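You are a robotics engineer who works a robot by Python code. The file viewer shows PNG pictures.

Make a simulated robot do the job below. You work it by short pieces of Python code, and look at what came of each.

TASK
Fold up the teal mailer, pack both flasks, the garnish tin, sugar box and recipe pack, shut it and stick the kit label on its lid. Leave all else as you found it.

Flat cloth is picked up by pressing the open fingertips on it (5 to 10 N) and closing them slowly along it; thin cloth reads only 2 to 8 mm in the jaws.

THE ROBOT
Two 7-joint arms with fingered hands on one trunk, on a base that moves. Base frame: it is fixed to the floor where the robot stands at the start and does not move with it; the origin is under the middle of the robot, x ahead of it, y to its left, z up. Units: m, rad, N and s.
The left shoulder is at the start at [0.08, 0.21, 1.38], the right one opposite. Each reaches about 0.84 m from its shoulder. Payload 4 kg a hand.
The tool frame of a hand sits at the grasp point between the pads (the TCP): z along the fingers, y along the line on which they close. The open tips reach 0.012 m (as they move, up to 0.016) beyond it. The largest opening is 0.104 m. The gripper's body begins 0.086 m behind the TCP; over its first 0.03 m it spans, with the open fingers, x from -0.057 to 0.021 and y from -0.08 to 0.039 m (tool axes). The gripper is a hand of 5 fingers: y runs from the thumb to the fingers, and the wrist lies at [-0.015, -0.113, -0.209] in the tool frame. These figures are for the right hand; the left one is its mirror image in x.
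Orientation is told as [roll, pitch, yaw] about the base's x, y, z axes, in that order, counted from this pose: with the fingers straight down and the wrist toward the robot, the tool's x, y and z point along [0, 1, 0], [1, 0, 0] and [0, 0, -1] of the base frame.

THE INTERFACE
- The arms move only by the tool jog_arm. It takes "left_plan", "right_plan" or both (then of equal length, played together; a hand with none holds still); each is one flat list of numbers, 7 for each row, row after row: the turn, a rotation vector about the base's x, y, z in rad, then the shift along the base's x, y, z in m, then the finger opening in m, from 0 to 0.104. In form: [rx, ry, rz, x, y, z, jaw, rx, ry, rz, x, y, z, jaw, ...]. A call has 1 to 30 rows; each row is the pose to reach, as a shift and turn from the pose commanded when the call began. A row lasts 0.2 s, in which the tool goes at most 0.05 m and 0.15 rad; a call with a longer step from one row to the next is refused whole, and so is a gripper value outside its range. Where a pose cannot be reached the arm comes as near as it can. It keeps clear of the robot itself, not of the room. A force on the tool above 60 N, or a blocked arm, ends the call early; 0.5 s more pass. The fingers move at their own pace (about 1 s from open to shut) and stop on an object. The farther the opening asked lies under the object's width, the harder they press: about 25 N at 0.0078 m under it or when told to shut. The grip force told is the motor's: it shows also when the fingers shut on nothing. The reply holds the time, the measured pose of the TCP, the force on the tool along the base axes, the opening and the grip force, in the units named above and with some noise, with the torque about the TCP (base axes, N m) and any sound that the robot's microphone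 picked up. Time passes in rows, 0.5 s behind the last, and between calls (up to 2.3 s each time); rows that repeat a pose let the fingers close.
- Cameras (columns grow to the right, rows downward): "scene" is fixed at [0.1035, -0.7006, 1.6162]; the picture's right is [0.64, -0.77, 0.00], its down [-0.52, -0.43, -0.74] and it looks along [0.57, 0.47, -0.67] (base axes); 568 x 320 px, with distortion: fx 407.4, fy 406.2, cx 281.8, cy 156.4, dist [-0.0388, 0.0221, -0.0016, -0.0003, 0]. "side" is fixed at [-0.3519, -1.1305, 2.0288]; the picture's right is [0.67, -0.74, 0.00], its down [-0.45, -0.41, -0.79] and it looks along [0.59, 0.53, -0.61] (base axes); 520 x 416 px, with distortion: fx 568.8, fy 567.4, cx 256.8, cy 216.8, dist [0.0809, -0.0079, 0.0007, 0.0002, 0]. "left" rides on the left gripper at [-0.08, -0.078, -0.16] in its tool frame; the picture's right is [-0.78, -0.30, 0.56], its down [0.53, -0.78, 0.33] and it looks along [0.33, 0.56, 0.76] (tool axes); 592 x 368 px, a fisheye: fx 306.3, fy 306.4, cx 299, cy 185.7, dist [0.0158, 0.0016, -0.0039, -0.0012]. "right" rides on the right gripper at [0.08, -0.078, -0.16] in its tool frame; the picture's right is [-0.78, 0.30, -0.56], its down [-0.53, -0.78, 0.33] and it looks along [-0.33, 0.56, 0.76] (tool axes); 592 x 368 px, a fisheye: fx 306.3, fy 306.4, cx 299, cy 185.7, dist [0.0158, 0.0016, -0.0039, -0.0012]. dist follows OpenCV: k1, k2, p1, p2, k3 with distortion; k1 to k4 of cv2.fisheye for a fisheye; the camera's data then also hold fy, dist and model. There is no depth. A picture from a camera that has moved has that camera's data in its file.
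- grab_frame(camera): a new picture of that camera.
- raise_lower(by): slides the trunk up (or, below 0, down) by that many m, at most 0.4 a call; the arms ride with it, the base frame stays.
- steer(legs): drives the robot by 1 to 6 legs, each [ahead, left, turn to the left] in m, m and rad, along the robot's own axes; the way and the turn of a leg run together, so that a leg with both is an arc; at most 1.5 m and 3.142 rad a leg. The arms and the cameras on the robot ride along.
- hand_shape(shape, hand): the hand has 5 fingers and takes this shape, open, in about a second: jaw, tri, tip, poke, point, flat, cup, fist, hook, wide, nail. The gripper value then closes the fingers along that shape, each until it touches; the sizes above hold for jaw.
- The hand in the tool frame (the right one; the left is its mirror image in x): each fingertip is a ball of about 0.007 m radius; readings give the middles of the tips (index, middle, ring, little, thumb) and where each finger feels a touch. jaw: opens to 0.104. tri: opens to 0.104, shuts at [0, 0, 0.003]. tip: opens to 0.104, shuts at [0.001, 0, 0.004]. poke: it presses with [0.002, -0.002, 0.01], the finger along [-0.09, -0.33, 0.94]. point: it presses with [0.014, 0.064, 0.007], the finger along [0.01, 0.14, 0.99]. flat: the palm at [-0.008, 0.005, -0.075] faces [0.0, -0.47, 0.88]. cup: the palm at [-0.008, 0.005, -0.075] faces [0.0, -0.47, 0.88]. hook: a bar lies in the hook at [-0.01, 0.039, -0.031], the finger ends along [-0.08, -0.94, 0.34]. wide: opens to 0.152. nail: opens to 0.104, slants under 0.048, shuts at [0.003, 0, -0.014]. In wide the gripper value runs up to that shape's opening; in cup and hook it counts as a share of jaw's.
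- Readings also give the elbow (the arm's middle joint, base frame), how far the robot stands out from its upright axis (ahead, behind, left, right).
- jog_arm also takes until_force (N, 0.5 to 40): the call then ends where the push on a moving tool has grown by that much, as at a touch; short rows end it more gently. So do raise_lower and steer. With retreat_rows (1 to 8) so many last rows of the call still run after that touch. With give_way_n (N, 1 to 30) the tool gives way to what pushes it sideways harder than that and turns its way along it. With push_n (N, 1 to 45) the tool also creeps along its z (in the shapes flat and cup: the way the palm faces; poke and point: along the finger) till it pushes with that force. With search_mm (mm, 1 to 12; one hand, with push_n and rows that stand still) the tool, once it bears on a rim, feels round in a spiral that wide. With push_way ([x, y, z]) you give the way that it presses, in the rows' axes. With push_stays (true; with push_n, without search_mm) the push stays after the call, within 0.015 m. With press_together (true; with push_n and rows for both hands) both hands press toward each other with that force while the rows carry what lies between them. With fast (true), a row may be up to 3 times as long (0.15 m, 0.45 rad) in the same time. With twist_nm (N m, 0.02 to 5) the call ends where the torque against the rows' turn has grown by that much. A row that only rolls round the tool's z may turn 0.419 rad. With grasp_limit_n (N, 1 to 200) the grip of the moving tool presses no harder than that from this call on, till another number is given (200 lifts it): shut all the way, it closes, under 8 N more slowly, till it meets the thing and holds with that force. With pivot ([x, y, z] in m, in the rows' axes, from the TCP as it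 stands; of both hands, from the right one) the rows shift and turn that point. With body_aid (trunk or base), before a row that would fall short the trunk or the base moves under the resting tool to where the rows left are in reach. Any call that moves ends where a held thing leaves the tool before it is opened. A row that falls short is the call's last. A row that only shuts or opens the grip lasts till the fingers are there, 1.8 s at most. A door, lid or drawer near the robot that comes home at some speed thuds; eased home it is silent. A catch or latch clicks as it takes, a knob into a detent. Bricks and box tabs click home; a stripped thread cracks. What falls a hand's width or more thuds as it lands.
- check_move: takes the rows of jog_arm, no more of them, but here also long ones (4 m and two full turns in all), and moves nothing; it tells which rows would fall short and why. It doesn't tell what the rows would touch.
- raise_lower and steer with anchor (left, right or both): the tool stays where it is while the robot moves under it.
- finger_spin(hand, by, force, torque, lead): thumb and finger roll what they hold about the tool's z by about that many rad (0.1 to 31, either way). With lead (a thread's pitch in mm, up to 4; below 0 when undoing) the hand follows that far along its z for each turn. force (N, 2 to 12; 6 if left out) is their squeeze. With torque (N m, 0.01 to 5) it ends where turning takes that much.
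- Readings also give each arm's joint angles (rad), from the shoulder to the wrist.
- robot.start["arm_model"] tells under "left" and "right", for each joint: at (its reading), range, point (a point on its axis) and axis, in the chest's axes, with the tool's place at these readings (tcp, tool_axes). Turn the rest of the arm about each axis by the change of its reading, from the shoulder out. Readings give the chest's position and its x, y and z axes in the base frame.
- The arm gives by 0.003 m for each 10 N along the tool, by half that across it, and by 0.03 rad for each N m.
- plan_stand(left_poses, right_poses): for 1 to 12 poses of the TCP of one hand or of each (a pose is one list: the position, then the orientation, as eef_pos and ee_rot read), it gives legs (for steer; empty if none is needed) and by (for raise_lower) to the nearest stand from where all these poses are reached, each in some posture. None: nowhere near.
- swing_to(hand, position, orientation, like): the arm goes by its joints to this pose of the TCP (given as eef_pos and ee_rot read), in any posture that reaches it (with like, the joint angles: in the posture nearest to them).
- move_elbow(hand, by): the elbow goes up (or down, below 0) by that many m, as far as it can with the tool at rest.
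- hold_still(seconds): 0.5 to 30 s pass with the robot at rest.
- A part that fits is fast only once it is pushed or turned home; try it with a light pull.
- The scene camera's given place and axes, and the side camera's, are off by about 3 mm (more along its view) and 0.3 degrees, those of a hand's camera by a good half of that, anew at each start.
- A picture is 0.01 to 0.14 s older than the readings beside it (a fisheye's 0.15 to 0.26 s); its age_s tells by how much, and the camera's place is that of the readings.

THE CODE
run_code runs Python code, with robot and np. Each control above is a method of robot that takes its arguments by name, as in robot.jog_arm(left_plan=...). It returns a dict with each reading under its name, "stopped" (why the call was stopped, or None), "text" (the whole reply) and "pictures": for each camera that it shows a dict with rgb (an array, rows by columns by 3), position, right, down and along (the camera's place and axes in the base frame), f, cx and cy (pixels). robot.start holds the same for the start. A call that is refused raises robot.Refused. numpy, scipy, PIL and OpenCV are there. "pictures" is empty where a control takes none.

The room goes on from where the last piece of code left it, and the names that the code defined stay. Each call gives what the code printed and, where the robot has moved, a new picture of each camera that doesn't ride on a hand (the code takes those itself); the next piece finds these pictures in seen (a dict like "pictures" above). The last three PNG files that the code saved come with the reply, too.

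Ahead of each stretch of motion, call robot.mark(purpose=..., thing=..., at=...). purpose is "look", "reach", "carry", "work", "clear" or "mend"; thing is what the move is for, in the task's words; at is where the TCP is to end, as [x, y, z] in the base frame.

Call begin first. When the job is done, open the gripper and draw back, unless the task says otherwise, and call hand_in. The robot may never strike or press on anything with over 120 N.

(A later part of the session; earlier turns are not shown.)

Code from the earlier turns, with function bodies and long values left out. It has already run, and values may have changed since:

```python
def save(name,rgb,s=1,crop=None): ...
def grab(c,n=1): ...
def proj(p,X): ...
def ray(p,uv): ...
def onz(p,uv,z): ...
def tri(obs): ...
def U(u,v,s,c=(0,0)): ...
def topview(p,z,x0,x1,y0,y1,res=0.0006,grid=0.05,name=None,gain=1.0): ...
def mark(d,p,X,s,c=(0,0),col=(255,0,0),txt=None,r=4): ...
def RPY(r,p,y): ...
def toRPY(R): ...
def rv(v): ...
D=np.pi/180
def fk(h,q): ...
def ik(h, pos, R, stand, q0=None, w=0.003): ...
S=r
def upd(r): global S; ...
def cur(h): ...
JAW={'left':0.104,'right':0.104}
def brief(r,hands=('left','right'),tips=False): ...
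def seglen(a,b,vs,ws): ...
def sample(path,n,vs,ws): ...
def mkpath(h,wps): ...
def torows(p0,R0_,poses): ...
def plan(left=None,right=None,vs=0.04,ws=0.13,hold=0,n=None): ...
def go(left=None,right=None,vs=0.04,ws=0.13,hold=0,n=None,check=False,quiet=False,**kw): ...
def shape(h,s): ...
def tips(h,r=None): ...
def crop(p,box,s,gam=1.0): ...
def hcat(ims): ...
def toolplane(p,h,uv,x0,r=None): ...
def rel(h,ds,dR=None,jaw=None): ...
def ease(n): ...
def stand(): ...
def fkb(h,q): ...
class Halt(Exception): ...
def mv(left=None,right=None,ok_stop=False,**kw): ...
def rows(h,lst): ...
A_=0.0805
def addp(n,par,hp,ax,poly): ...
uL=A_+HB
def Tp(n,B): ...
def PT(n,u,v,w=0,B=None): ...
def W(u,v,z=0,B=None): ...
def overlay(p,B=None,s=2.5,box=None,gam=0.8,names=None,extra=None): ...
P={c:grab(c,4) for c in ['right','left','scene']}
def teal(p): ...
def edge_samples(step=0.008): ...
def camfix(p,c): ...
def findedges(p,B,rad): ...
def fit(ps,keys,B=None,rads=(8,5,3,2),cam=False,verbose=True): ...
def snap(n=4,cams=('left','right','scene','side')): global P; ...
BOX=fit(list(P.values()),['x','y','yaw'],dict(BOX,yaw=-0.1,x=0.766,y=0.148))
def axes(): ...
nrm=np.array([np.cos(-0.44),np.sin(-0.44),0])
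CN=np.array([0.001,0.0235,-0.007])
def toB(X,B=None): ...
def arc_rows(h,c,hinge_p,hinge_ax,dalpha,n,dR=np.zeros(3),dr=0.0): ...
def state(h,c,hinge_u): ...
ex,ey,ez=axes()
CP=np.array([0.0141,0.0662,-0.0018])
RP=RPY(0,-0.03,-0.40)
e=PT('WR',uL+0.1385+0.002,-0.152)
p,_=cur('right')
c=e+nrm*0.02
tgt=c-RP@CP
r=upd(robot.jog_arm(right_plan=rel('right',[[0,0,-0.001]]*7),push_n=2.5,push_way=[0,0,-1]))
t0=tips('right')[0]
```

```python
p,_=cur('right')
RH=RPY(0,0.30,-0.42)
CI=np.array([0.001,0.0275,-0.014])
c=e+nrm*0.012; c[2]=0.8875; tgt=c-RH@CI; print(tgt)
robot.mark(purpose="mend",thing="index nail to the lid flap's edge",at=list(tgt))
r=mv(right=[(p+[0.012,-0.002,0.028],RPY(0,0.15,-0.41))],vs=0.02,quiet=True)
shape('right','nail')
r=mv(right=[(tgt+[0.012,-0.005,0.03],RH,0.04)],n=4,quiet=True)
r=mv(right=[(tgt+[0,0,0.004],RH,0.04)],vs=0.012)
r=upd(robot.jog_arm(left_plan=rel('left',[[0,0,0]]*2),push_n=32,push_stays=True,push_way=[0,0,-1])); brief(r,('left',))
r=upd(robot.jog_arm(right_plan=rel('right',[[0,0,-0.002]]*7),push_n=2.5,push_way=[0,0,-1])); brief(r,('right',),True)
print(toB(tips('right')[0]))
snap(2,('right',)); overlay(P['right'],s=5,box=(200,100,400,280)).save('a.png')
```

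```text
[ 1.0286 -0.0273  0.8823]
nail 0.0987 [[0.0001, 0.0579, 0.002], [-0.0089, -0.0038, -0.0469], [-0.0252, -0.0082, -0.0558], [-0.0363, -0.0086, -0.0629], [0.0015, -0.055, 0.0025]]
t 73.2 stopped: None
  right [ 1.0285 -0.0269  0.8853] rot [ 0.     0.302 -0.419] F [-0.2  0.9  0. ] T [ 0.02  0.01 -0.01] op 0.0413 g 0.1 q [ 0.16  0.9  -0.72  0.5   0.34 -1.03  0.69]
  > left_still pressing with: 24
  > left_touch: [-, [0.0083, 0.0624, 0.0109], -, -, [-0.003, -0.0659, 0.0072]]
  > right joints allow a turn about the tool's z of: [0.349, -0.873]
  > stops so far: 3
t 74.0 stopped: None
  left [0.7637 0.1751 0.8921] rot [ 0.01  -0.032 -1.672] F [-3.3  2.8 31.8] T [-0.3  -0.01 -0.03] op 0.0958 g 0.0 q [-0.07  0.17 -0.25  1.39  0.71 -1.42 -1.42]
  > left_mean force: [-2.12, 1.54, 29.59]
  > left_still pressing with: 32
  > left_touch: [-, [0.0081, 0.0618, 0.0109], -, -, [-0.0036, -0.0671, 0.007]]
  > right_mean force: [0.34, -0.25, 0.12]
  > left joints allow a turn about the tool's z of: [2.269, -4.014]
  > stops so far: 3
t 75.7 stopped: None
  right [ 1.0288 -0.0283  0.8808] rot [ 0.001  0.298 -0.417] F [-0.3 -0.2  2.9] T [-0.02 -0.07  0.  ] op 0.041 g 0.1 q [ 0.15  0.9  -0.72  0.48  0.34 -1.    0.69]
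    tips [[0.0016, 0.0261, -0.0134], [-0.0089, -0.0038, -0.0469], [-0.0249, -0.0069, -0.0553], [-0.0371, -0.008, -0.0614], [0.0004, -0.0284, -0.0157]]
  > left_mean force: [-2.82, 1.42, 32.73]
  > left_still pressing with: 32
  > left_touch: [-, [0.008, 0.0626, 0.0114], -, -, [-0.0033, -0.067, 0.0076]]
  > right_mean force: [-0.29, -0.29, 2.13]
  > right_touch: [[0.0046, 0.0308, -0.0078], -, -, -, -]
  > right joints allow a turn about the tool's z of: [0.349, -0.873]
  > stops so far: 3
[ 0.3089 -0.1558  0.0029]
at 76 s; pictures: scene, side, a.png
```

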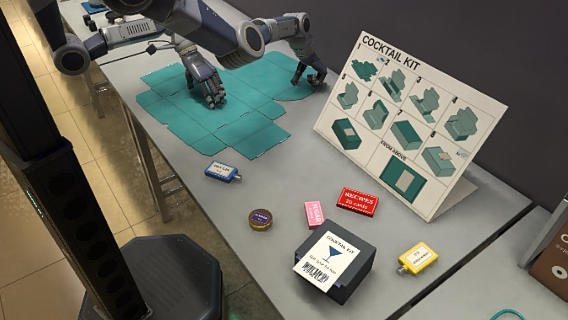

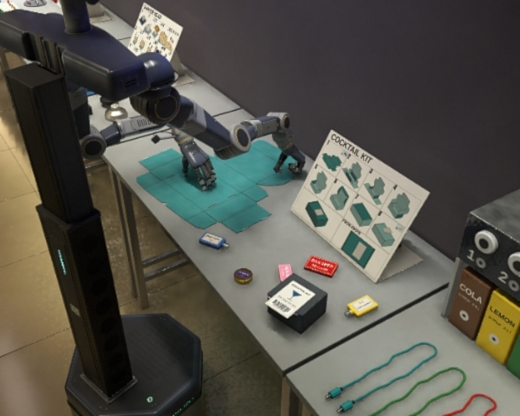

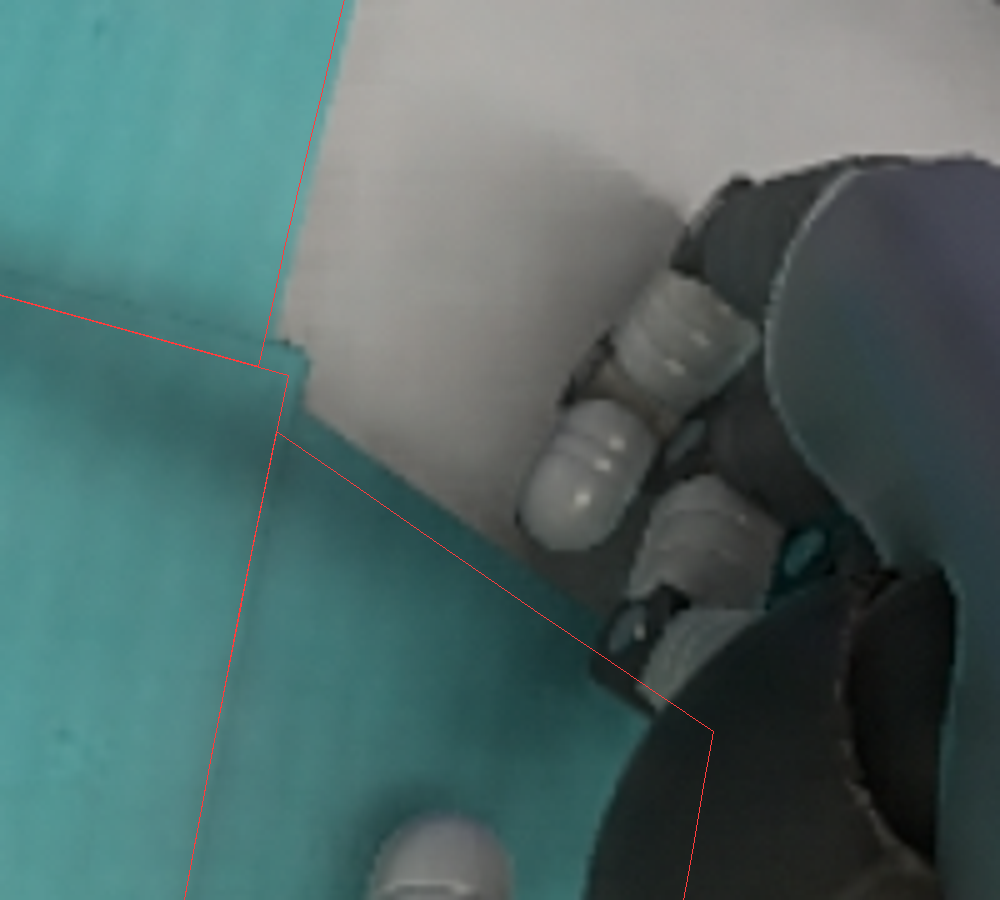

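```python
robot.mark(purpose="work",thing="mailer lid and back wall",at=[1.0,-0.02,0.95])
r=upd(robot.jog_arm(right_plan=rel('right',[-nrm*0.003,-nrm*0.006,-nrm*0.007,-nrm*0.007,-nrm*0.007]),push_n=8,push_way=list(map(float,-nrm)),push_stays=True)); brief(r,('right',),True)
ims=[]
def touching(h): return h+'_touch' in S and 'touch' in S['text']
for k in range(3):
    if np.linalg.norm(S['right_contact_force'][:2])<3: print('no contact'); break
    o,way,r0=arc_rows('right',CN,W(uL,0,-0.001),-ey,9*D,6)
    way=way+nrm*0-0.3*ey*-1; way/=np.linalg.norm(way)
    r=upd(robot.jog_arm(right_plan=rows('right',o+[o[-1]]*2),push_n=8,push_way=list(map(float,way)),push_stays=True)); brief(r,('right',)); state('right',CN,uL)
    snap(1); ims.append(crop(P['right'],(200,100,400,280),2.6,0.8))
hcat(ims).save('a.png')
Bf=fit(list(P.values()),['B','Lid','WR','T'],dict(BOX,B=5,Lid=20),rads=(12,8,5,3,2))
overlay(P['scene'],Bf,s=6,box=(130,0,330,170)).save('b.png')
```

```text
t 77.3 stopped: None
  right [ 1.0207 -0.0223  0.8856] rot [ 0.006  0.287 -0.417] F [ 9.4 -2.4  2.7] T [-0.07 -0.08  0.04] op 0.046 g 0.0 q [ 0.19  0.85 -0.74  0.59  0.31 -1.04  0.72]
    tips [[0.0007, 0.0326, -0.0123], [-0.0089, -0.0038, -0.0469], [-0.0249, -0.0069, -0.0553], [-0.0371, -0.008, -0.0614], [0.0004, -0.0284, -0.0157]]
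  > left_mean force: [-4.22, 2.09, 33.48]
  > left_still pressing with: 32
  > left_touch: [-, [0.0073, 0.0618, 0.0113], -, -, [-0.0039, -0.0676, 0.0068]]
  > right_mean force: [7.2, -2.36, 3.14]
  > right_still pressing with: 8
  > right_touch: [[-0.0011, 0.0276, -0.0054], -, -, -, -]
  > right joints allow a turn about the tool's z of: [0.524, -1.047]
  > stops so far: 3
t 79.4 stopped: None
  right [ 1.0252 -0.0265  0.9032] rot [ 0.003  0.293 -0.42 ] F [ 8.9 -4.3  1. ] T [ 0.   -0.02 -0.02] op 0.0392 g 0.1 q [ 0.2   0.87 -0.72  0.64  0.31 -1.11  0.7 ]
  > left_mean force: [-5.15, 3.63, 32.25]
  > left_still pressing with: 32
  > left_touch: [-, [0.0085, 0.0625, 0.0108], -, -, [-0.0016, -0.0673, 0.0068]]
  > right_mean force: [10.38, -4.93, 0.59]
  > right_still pressing with: 8
  > right_touch: [[-0.0011, 0.0207, -0.0078], -, -, -, -]
  > right joints allow a turn about the tool's z of: [0.524, -1.047]
  > stops so far: 3
   contact [ 0.3008 -0.1537  0.0201] r 0.1444 alpha 8.6 Frad 10.80 Ftan -1.04
t 81.4 stopped: None
  right [ 1.0193 -0.0244  0.927 ] rot [ 0.004  0.295 -0.419] F [ 6.9 -1.9  0. ] T [ 0.01 -0.05 -0.03] op 0.0414 g 0.1 q [ 0.24  0.85 -0.72  0.75  0.3  -1.2   0.71]
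  > left_mean force: [-4.82, 3.92, 31.55]
  > left_still pressing with: 32
  > left_touch: [-, [0.0084, 0.0624, 0.0121], -, -, [-0.0031, -0.0661, 0.0077]]
  > right_mean force: [7.06, -2.01, 0.29]
  > right_still pressing with: 8
  > right_touch: [[0.002, 0.0235, -0.0069], -, -, -, -]
  > right joints allow a turn about the tool's z of: [0.698, -1.222]
  > stops so far: 3
   contact [ 0.2947 -0.1522  0.0439] r 0.1440 alpha 18.4 Frad 6.95 Ftan -2.00
t 83.7 stopped: None
  right [ 1.0129 -0.0236  0.9491] rot [ 0.005  0.291 -0.418] F [ 9.1 -2.8  1.5] T [ 0.01 -0.05 -0.02] op 0.0405 g 0.1 q [ 0.27  0.83 -0.72  0.87  0.28 -1.28  0.72]
  > left_mean force: [-4.21, 3.4, 31.46]
  > left_still pressing with: 32
  > left_touch: [-, [0.009, 0.0615, 0.011], -, -, [-0.0037, -0.0657, 0.007]]
  > right_mean force: [9.26, -2.52, 1.63]
  > right_still pressing with: 8
  > right_touch: [[0.0044, 0.0248, -0.0065], -, -, -, -]
  > right joints allow a turn about the tool's z of: [0.873, -1.396]
  > stops so far: 3
   contact [ 0.2882 -0.1521  0.0661] r 0.1467 alpha 27.4 Frad 9.16 Ftan -2.91
{'B': 7.8856, 'Lid': 15.5159, 'WR': 0.7406, 'T': -16.8001} [114, 15, 152, 164] med 0.36
at 84 s; pictures: scene, side, a.png, b.png
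```

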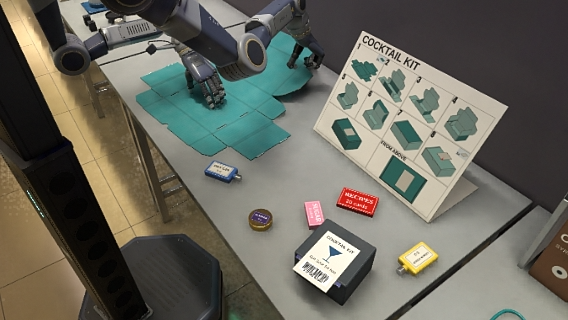

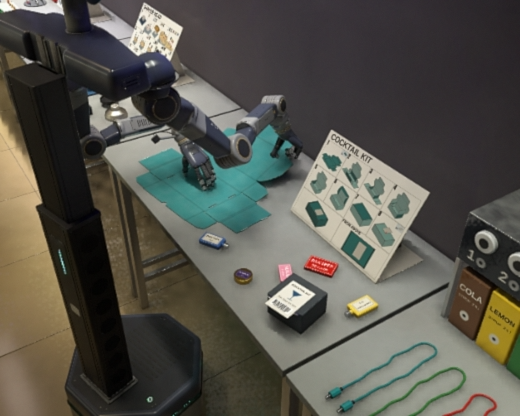

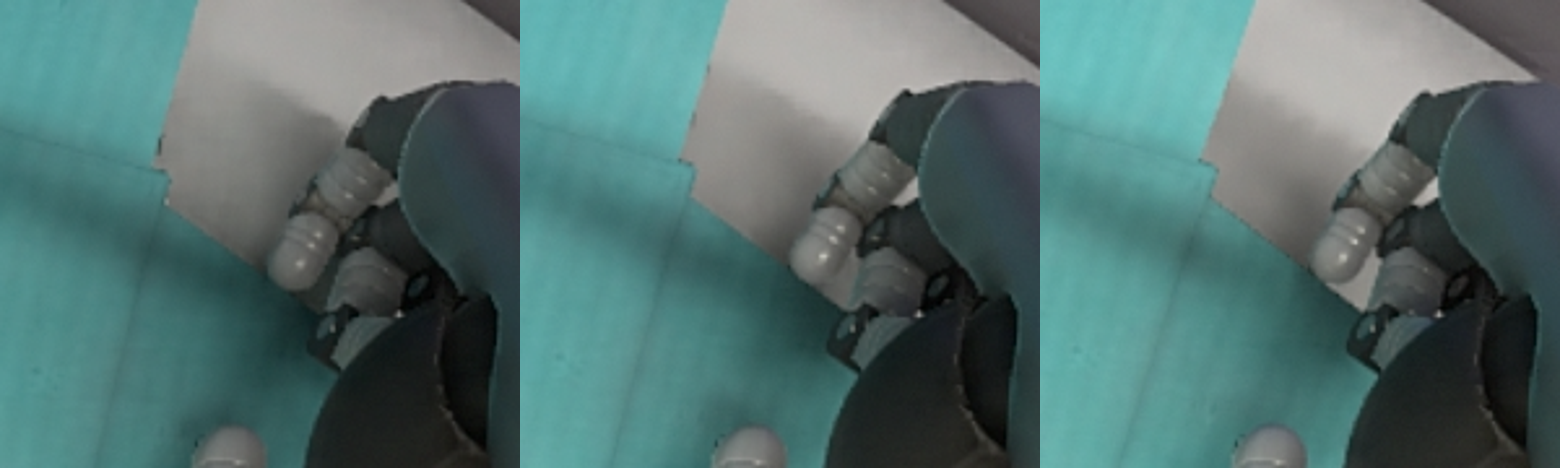

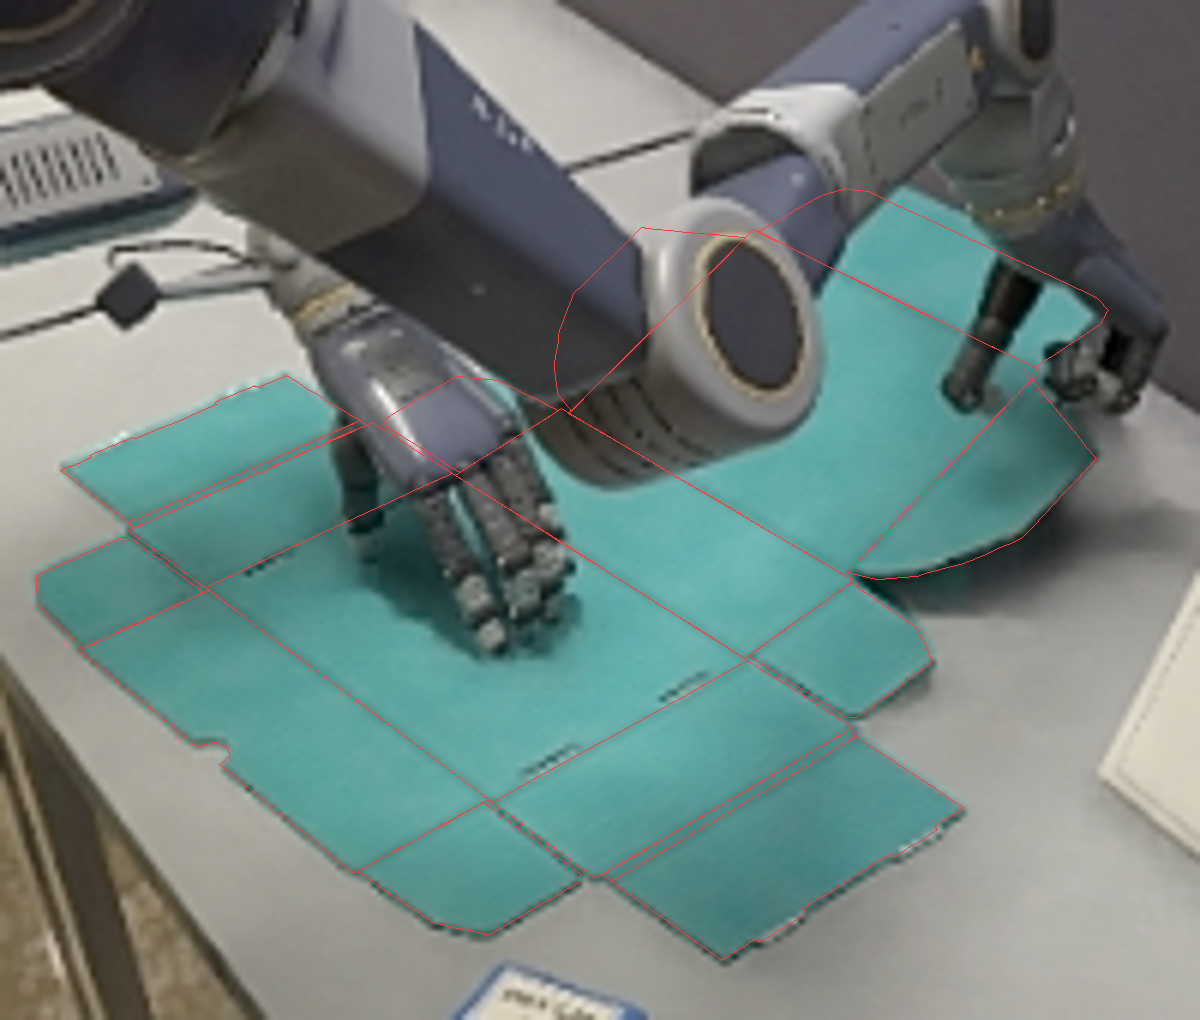

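```python
state('right',CN,A_)
ims=[]
for k in range(3):
    if np.linalg.norm(S['right_contact_force'])<3: print('no contact'); break
    o,way,r0=arc_rows('right',CN,W(A_,0,-0.001),-ey,9*D,7,dR=[0,0,0.03])
    way=way+0.2*ey; way/=np.linalg.norm(way)
    r=upd(robot.jog_arm(right_plan=rows('right',o+[o[-1]]*2),push_n=7.5,push_way=list(map(float,way)),push_stays=True)); brief(r,('right',)); state('right',CN,A_)
    snap(1); ims.append(crop(P['right'],(200,100,400,280),2.6,0.8))
    b=toB(cur('right')[0]+cur('right')[1]@CN)
    if np.hypot(b[0]-A_,b[2])<0.208: break
hcat(ims).save('a.png')
al=np.arctan2(b[2],b[0]-A_)/D
Bf=fit(list(P.values()),['B','Lid','WR','T'],dict(BOX,B=al-13,Lid=20),rads=(10,8,5,3,2))
overlay(P['scene'],Bf,s=6,box=(130,0,330,170)).save('b.png')
```

```text
contact [ 0.2882 -0.1521  0.0661] r 0.2185 alpha 18.0 Frad 9.51 Ftan -1.38
t 88.0 stopped: None
  right [ 0.9934 -0.0221  0.9765] rot [ 0.001  0.298 -0.397] F [-0.6  0.6  0.2] T [-0.02  0.   -0.01] op 0.0407 g 0.0 q [ 0.32  0.8  -0.72  1.03  0.28 -1.4   0.7 ]
  > left_mean force: [-3.37, 3.28, 30.43]
  > left_still pressing with: 32
  > left_touch: [-, [0.0078, 0.0629, 0.0111], -, -, [-0.0032, -0.0663, 0.0071]]
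  > right_mean force: [0.35, -0.04, 0.11]
  > right_still pressing with: 7.5
  > right joints allow a turn about the tool's z of: [1.047, -1.571]
  > stops so far: 3
   contact [ 0.2688 -0.1521  0.0933] r 0.2108 alpha 26.7 Frad 0.36 Ftan -0.06
no contact
{'B': -4.411, 'Lid': 32.8397, 'WR': -19.8472, 'T': 0.0} [85, 29, 168, 175] med 0.38
at 88 s; pictures: scene, side, a.png, b.png
```

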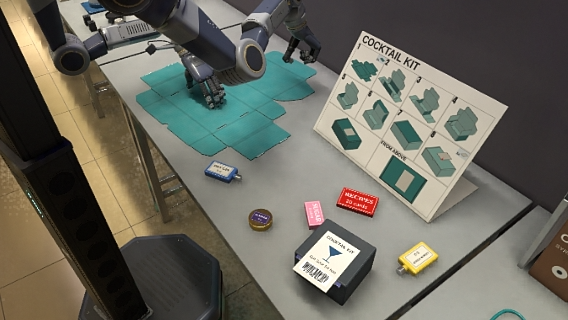

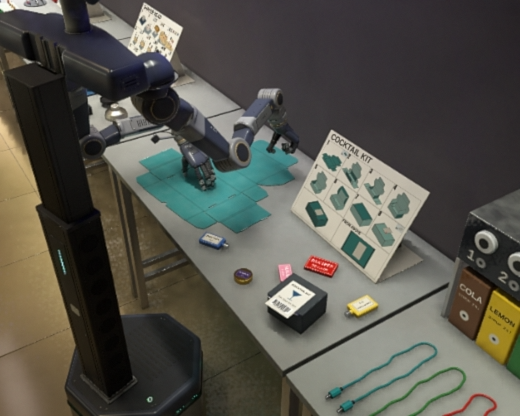

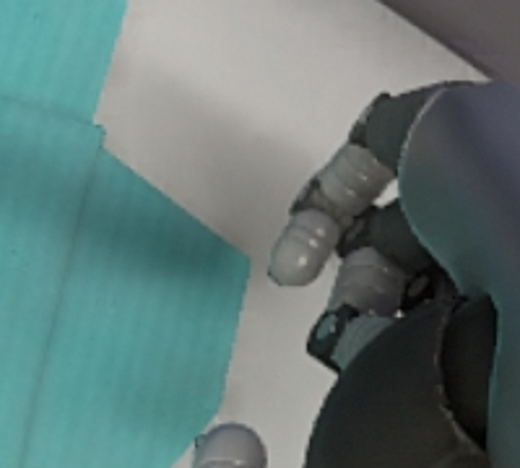

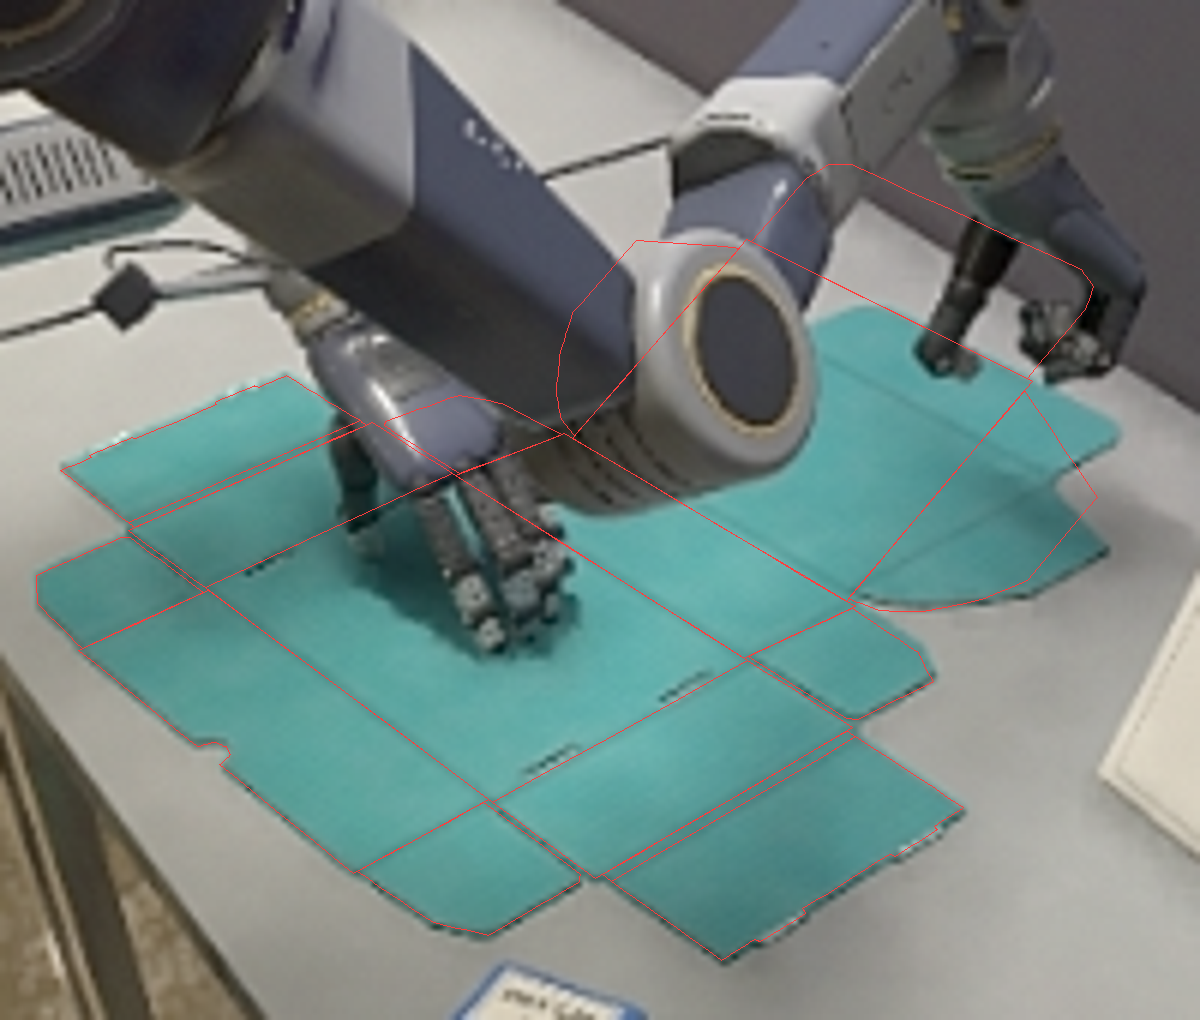

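```python
snap(4)
Bf=fit(list(P.values()),['x','y','yaw'],dict(BOX))
topview(P['left'],0.881,0.45,0.75,-0.05,0.5,res=0.0005,name='t1.png')
topview(P['scene'],0.881,0.4,0.8,-0.3,0.6,res=0.0007,name='t2.png')
for st in [(0.24,0.22,0,1.38),(0.2,0.22,0,1.38)]:
    for h,p,o in [('right',[0.57,0.19,0.885],(0,-0.5,0.15)),('right',[0.70,0.19,0.95],(0,-0.1,0.15)),('left',[0.70,0.3,0.89],(0,0,-1.67)),('right',[0.82,0.03,0.89],(0,-0.3,1.4))]:
        q,e1,er,el=ik(h,p,RPY(*o),st); print(st,h,p,o,q.round(2),round(e1,3),round(er,3),el.round(2))
```

```text
{'x': 0.7646, 'y': 0.1497, 'yaw': -0.1092} [86, 75, 195, 200] med 0.37 
(0.24, 0.22, 0, 1.38) right [0.57, 0.19, 0.885] (0, -0.5, 0.15) [-0.78 -0.43 -0.21  1.58 -1.46 -0.78  1.73] 0.0 0.002 [ 0.22 -0.09  1.12]
(0.24, 0.22, 0, 1.38) right [0.7, 0.19, 0.95] (0, -0.1, 0.15) [-0.28  0.05 -0.25  1.68 -0.29 -1.04  0.45] 0.0 0.0 [0.32 0.01 1.08]
(0.24, 0.22, 0, 1.38) left [0.7, 0.3, 0.89] (0, 0, -1.67) [ 0.01  0.42 -0.09  1.08  0.68 -1.54 -1.63] 0.0 0.001 [0.43 0.43 1.1 ]
(0.24, 0.22, 0, 1.38) right [0.82, 0.03, 0.89] (0, -0.3, 1.4) [ 0.29  0.99  0.47  0.03  0.51 -1.35 -2.1 ] 0.002 0.01 [ 0.55 -0.05  1.2 ]
(0.2, 0.22, 0, 1.38) right [0.57, 0.19, 0.885] (0, -0.5, 0.15) [-0.64 -0.36 -0.19  1.55 -1.43 -0.64  1.64] 0.0 0.002 [ 0.18 -0.07  1.11]
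(0.2, 0.22, 0, 1.38) right [0.7, 0.19, 0.95] (0, -0.1, 0.15) [-0.28  0.17 -0.21  1.56 -0.23 -1.02  0.4 ] 0.0 0.0 [0.31 0.02 1.08]
(0.2, 0.22, 0, 1.38) left [0.7, 0.3, 0.89] (0, 0, -1.67) [-0.02  0.57 -0.04  0.87  0.67 -1.5  -1.68] 0.0 0.001 [0.43 0.43 1.12]
(0.2, 0.22, 0, 1.38) right [0.82, 0.03, 0.89] (0, -0.3, 1.4) [ 0.26  1.01  0.47  0.03  0.51 -1.26 -2.08] 0.016 0.09 [ 0.52 -0.04  1.21]
at 90 s; pictures: t1.png, t2.png
```

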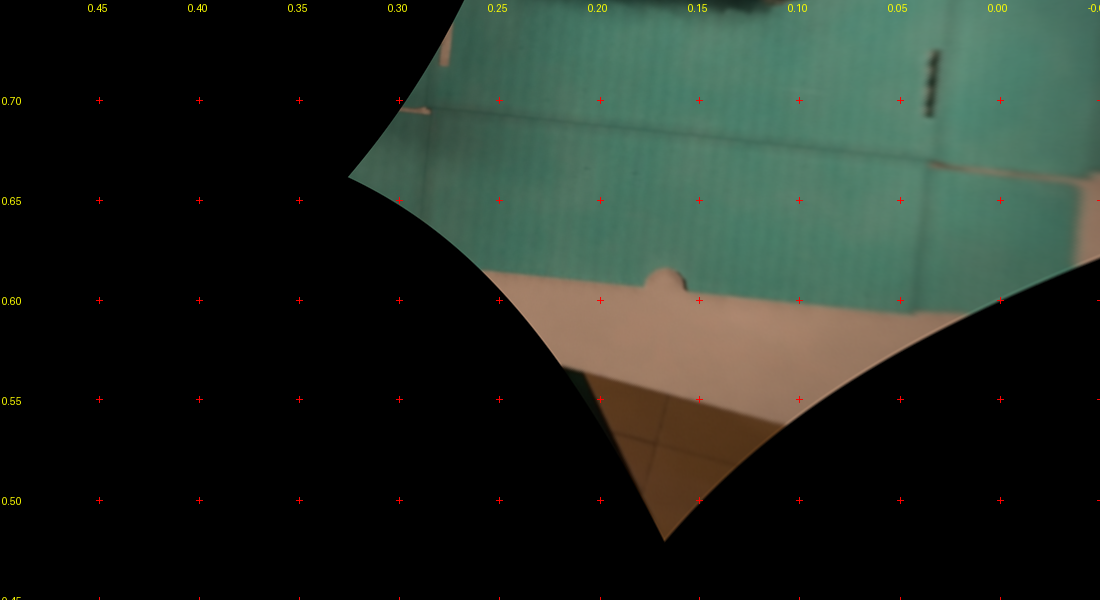

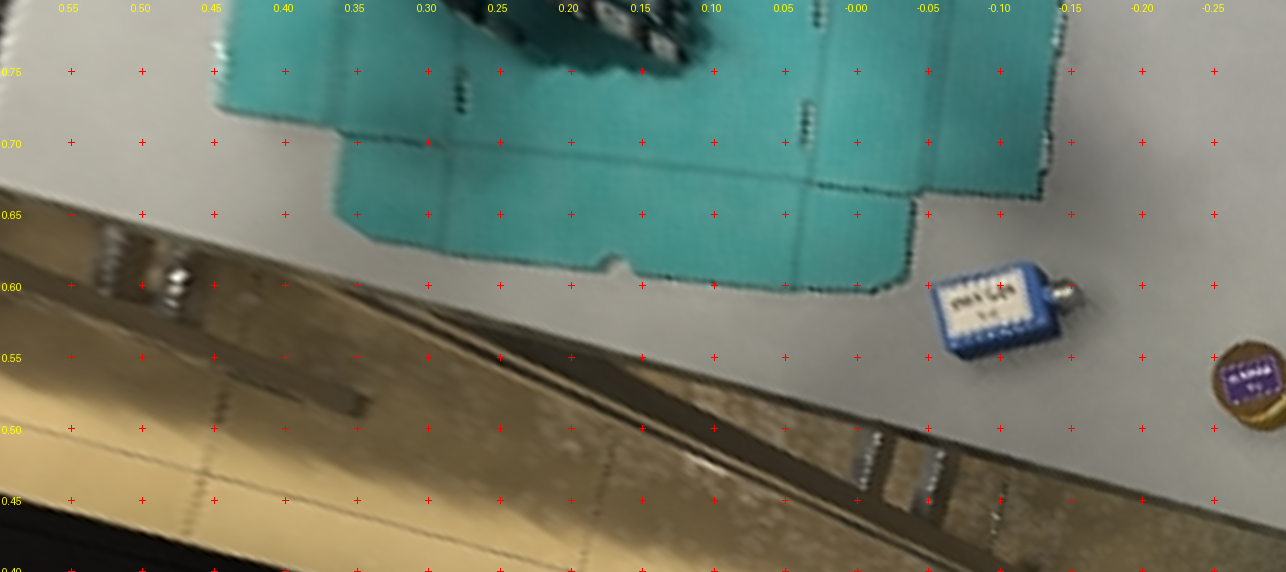

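```python
BOX.update(x=0.7645,y=0.1495,yaw=-0.108); ex,ey,ez=axes()
def xe(y): return 0.5085+0.266*y
robot.mark(purpose="mend",thing="mailer's front wall over the table edge",at=[0.70,0.25,0.893])
# release the right hand's push, draw it back to the right
r=mv(right=[([0.93,-0.06,0.99],RPY(0,0.1,-0.1),0.04)],quiet=True)
r=upd(robot.jog_arm(left_plan=rows('left',[(-0.02*ex,[0,0,0.002]),(-0.03*ex,[0,0,0.004]),(-0.03*ex,[0,0,0.005]),(-0.03*ex,[0,0,0.005])]),push_n=7,push_stays=True,push_way=[0,0,-1])); brief(r,('left',),True)
r=upd(robot.steer(legs=[[-0.11,0.05,0]],anchor='left')); brief(r,tips=True); print(S['chest position'],S['right_elbow'])
```

```text
t 93.3 stopped: None
  left [0.7627 0.1771 0.8936] rot [ 0.003 -0.041 -1.667] F [0.5 1.2 5.3] T [0.17 0.02 0.05] op 0.0939 g 0.0 q [-0.06  0.17 -0.25  1.4   0.72 -1.43 -1.42]
    tips [[-0.0055, 0.0581, 0.0031], [0.0104, 0.0552, 0.0043], [0.0281, 0.0596, 0.0003], [0.0432, 0.0575, -0.0189], [0.001, -0.0583, 0.0015]]
  > left_still pressing with: 7
  > left_touch: [-, [0.0082, 0.059, 0.0133], -, -, [-0.0035, -0.0634, 0.0081]]
  > left joints allow a turn about the tool's z of: [2.269, -3.316]
  > stops so far: 3
t 96.9 stopped: None
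  left [0.7624 0.1766 0.8931] rot [ 0.003 -0.033 -1.672] F [1.2 1.  6.3] T [ 0.42 -0.02 -0.07] op 0.0937 g 0.1 q [-0.19  0.6  -0.25  0.85  0.82 -1.28 -1.44]
    tips [[-0.0055, 0.0581, 0.0031], [0.0105, 0.0586, 0.0038], [0.0281, 0.0596, 0.0003], [0.0432, 0.0575, -0.0189], [-0.0008, -0.057, 0.0014]]
  right [ 0.8087 -0.0067  0.9844] rot [ 0.     0.101 -0.096] F [-0.3  0.1  0.4] T [-0.02  0.01  0.  ] op 0.0407 g 0.1 q [ 0.7   0.42 -0.83  1.58  0.17 -1.33  0.27]
    tips [[0.0011, 0.0272, -0.0146], [-0.0089, -0.0038, -0.0469], [-0.0249, -0.0069, -0.0553], [-0.0371, -0.008, -0.0614], [0.0004, -0.0284, -0.0157]]
  > left_still pressing with: 7
  > left_touch: [-, -, -, -, [-0.0045, -0.063, 0.0081]]
  > stops so far: 3
[0.2834, 0.2228, 1.3812] [0.4362, -0.0694, 1.1016]
at 97 s; pictures: scene, side
```

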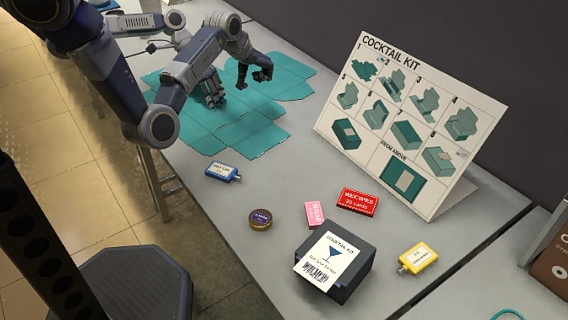

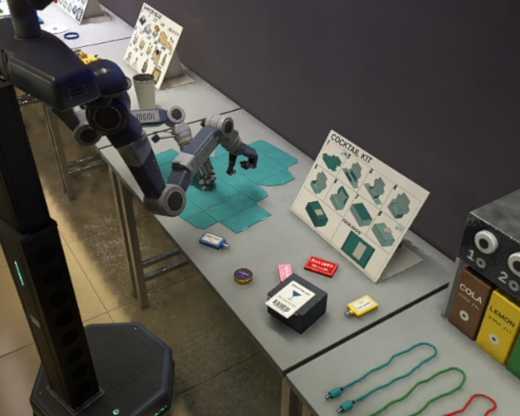

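```python
robot.mark(purpose="carry",thing="teal mailer",at=[0.695,0.265,0.893])
ds=[np.array([-0.068*s**1.4,0.088*s**0.9,0]) for s in ease(10)]
r=upd(robot.jog_arm(left_plan=rel('left',ds),push_n=8,push_stays=True,push_way=[0,0,-1])); brief(r,('left',),True)
snap(3)
Bf=fit([P['scene'],P['side']],['x','y','yaw'],dict(BOX,x=0.705,y=0.225),rads=(12,8,5,3,2))
overlay(P['scene'],Bf,s=6,box=(100,20,330,190)).save('b.png'); overlay(P['left'],Bf,s=2).save('a.png')
```

```text
t 99.2 stopped: None
  left [0.6951 0.2629 0.8928] rot [ 0.005 -0.038 -1.671] F [ 1.9 -3.1  7.9] T [ 0.33 -0.06 -0.11] op 0.0929 g 0.1 q [ 0.03  0.28 -0.23  1.26  0.75 -1.49 -1.53]
    tips [[-0.0055, 0.0581, 0.0031], [0.0105, 0.0586, 0.0038], [0.0281, 0.0596, 0.0003], [0.0432, 0.0575, -0.0189], [-0.0004, -0.054, 0.0019]]
  > left_still pressing with: 8
  > left_touch: [-, [0.0083, 0.062, 0.0118], -, -, [-0.0019, -0.0558, 0.0068]]
  > left joints allow a turn about the tool's z of: [2.094, -4.189]
  > stops so far: 3
{'x': 0.7318, 'y': 0.1924, 'yaw': -0.0904} [143, 154] med 0.26
at 99 s; pictures: scene, side, b.png, a.png
```

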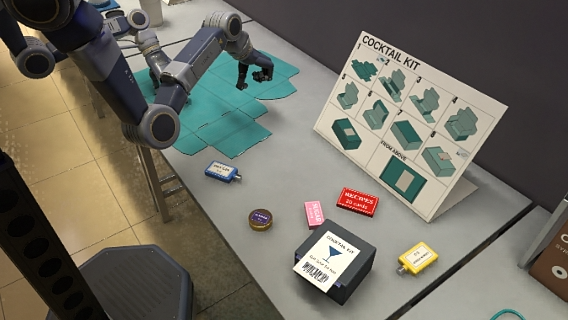

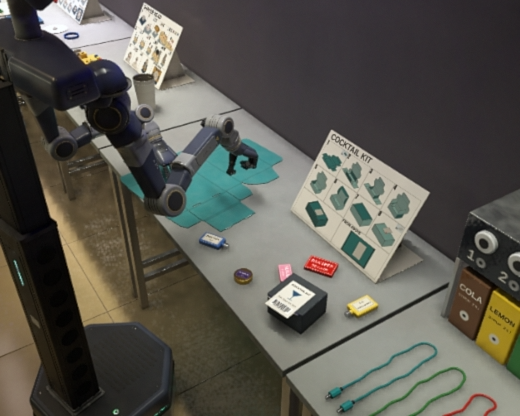

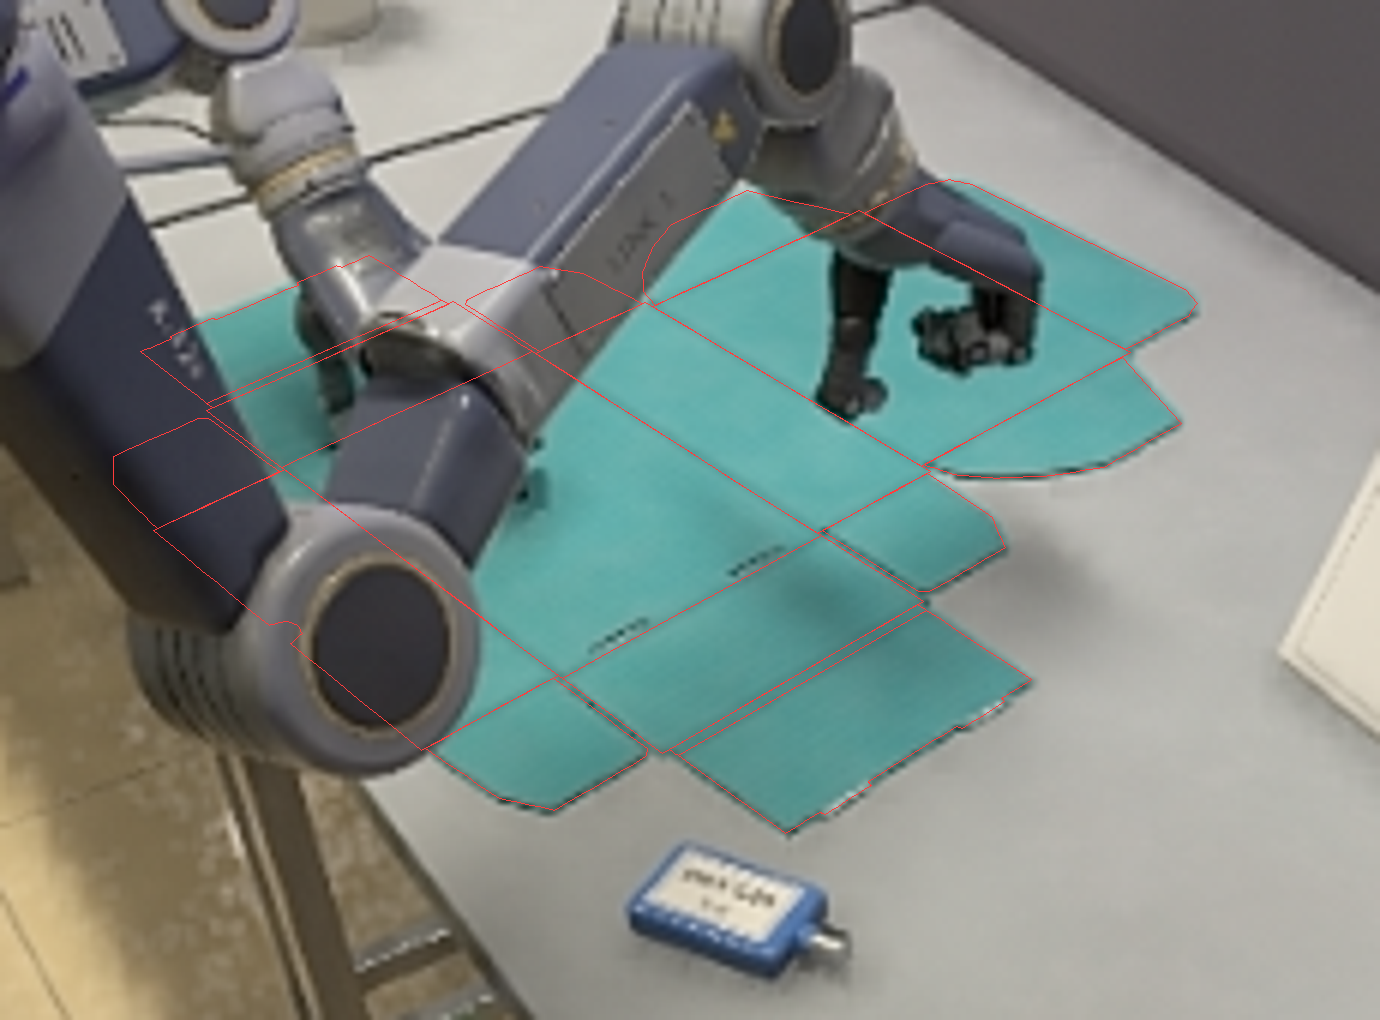

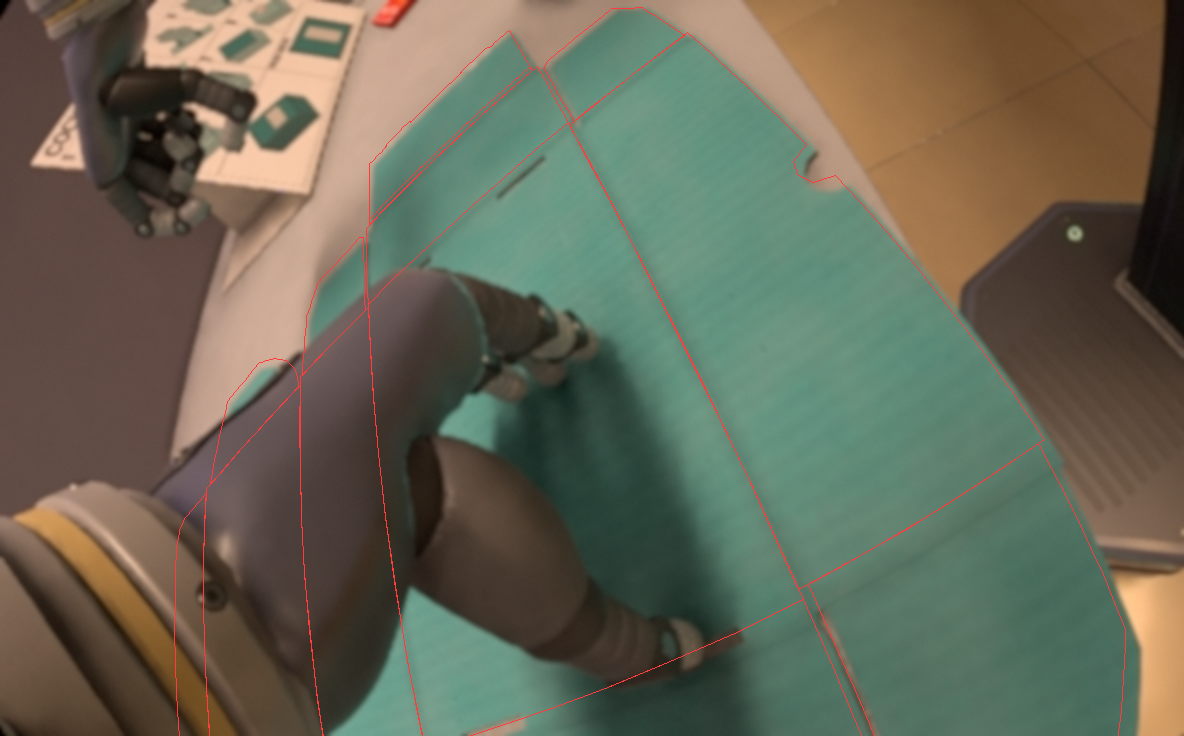

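```python
BOX.update(x=0.7318,y=0.1924,yaw=-0.0904); ex,ey,ez=axes()
RLh=RPY(0,-0.02,-np.pi/2+BOX['yaw'])
p,_=cur('left'); tl=W(0.0,0.085,0.022)
robot.mark(purpose="mend",thing="pad grip on the mailer base",at=list(tl))
r=mv(left=[(p+[0,0,0.012],RLh),(tl,RLh)],vs=0.025,quiet=True)
shape('left','wide'); brief(S,('left',),True)
snap(3); crop(P['left'],(200,100,450,368),4,0.7).save('a.png'); overlay(P['side'],s=8,box=(120,110,260,220)).save('b.png')
```

```text
wide 0.149 [[-0.0066, 0.0813, -0.0125], [0.0109, 0.0795, -0.011], [0.0283, 0.0823, -0.015], [0.045, 0.0753, -0.0346], [-0.0021, -0.084, -0.0144]]
t 101.3 stopped: None
  left [0.7369 0.279  0.9013] rot [-0.01  -0.024 -1.659] F [ 0.  -0.3  1.2] T [-0.03  0.02  0.  ] op 0.149 g 0.2 q [ 0.04  0.42 -0.21  1.12  0.76 -1.51 -1.54]
    tips [[-0.0066, 0.0813, -0.0125], [0.0109, 0.0795, -0.011], [0.0283, 0.0823, -0.015], [0.045, 0.0753, -0.0346], [-0.0021, -0.084, -0.0144]]
  > stops so far: 3
at 101 s; pictures: scene, side, a.png, b.png
```

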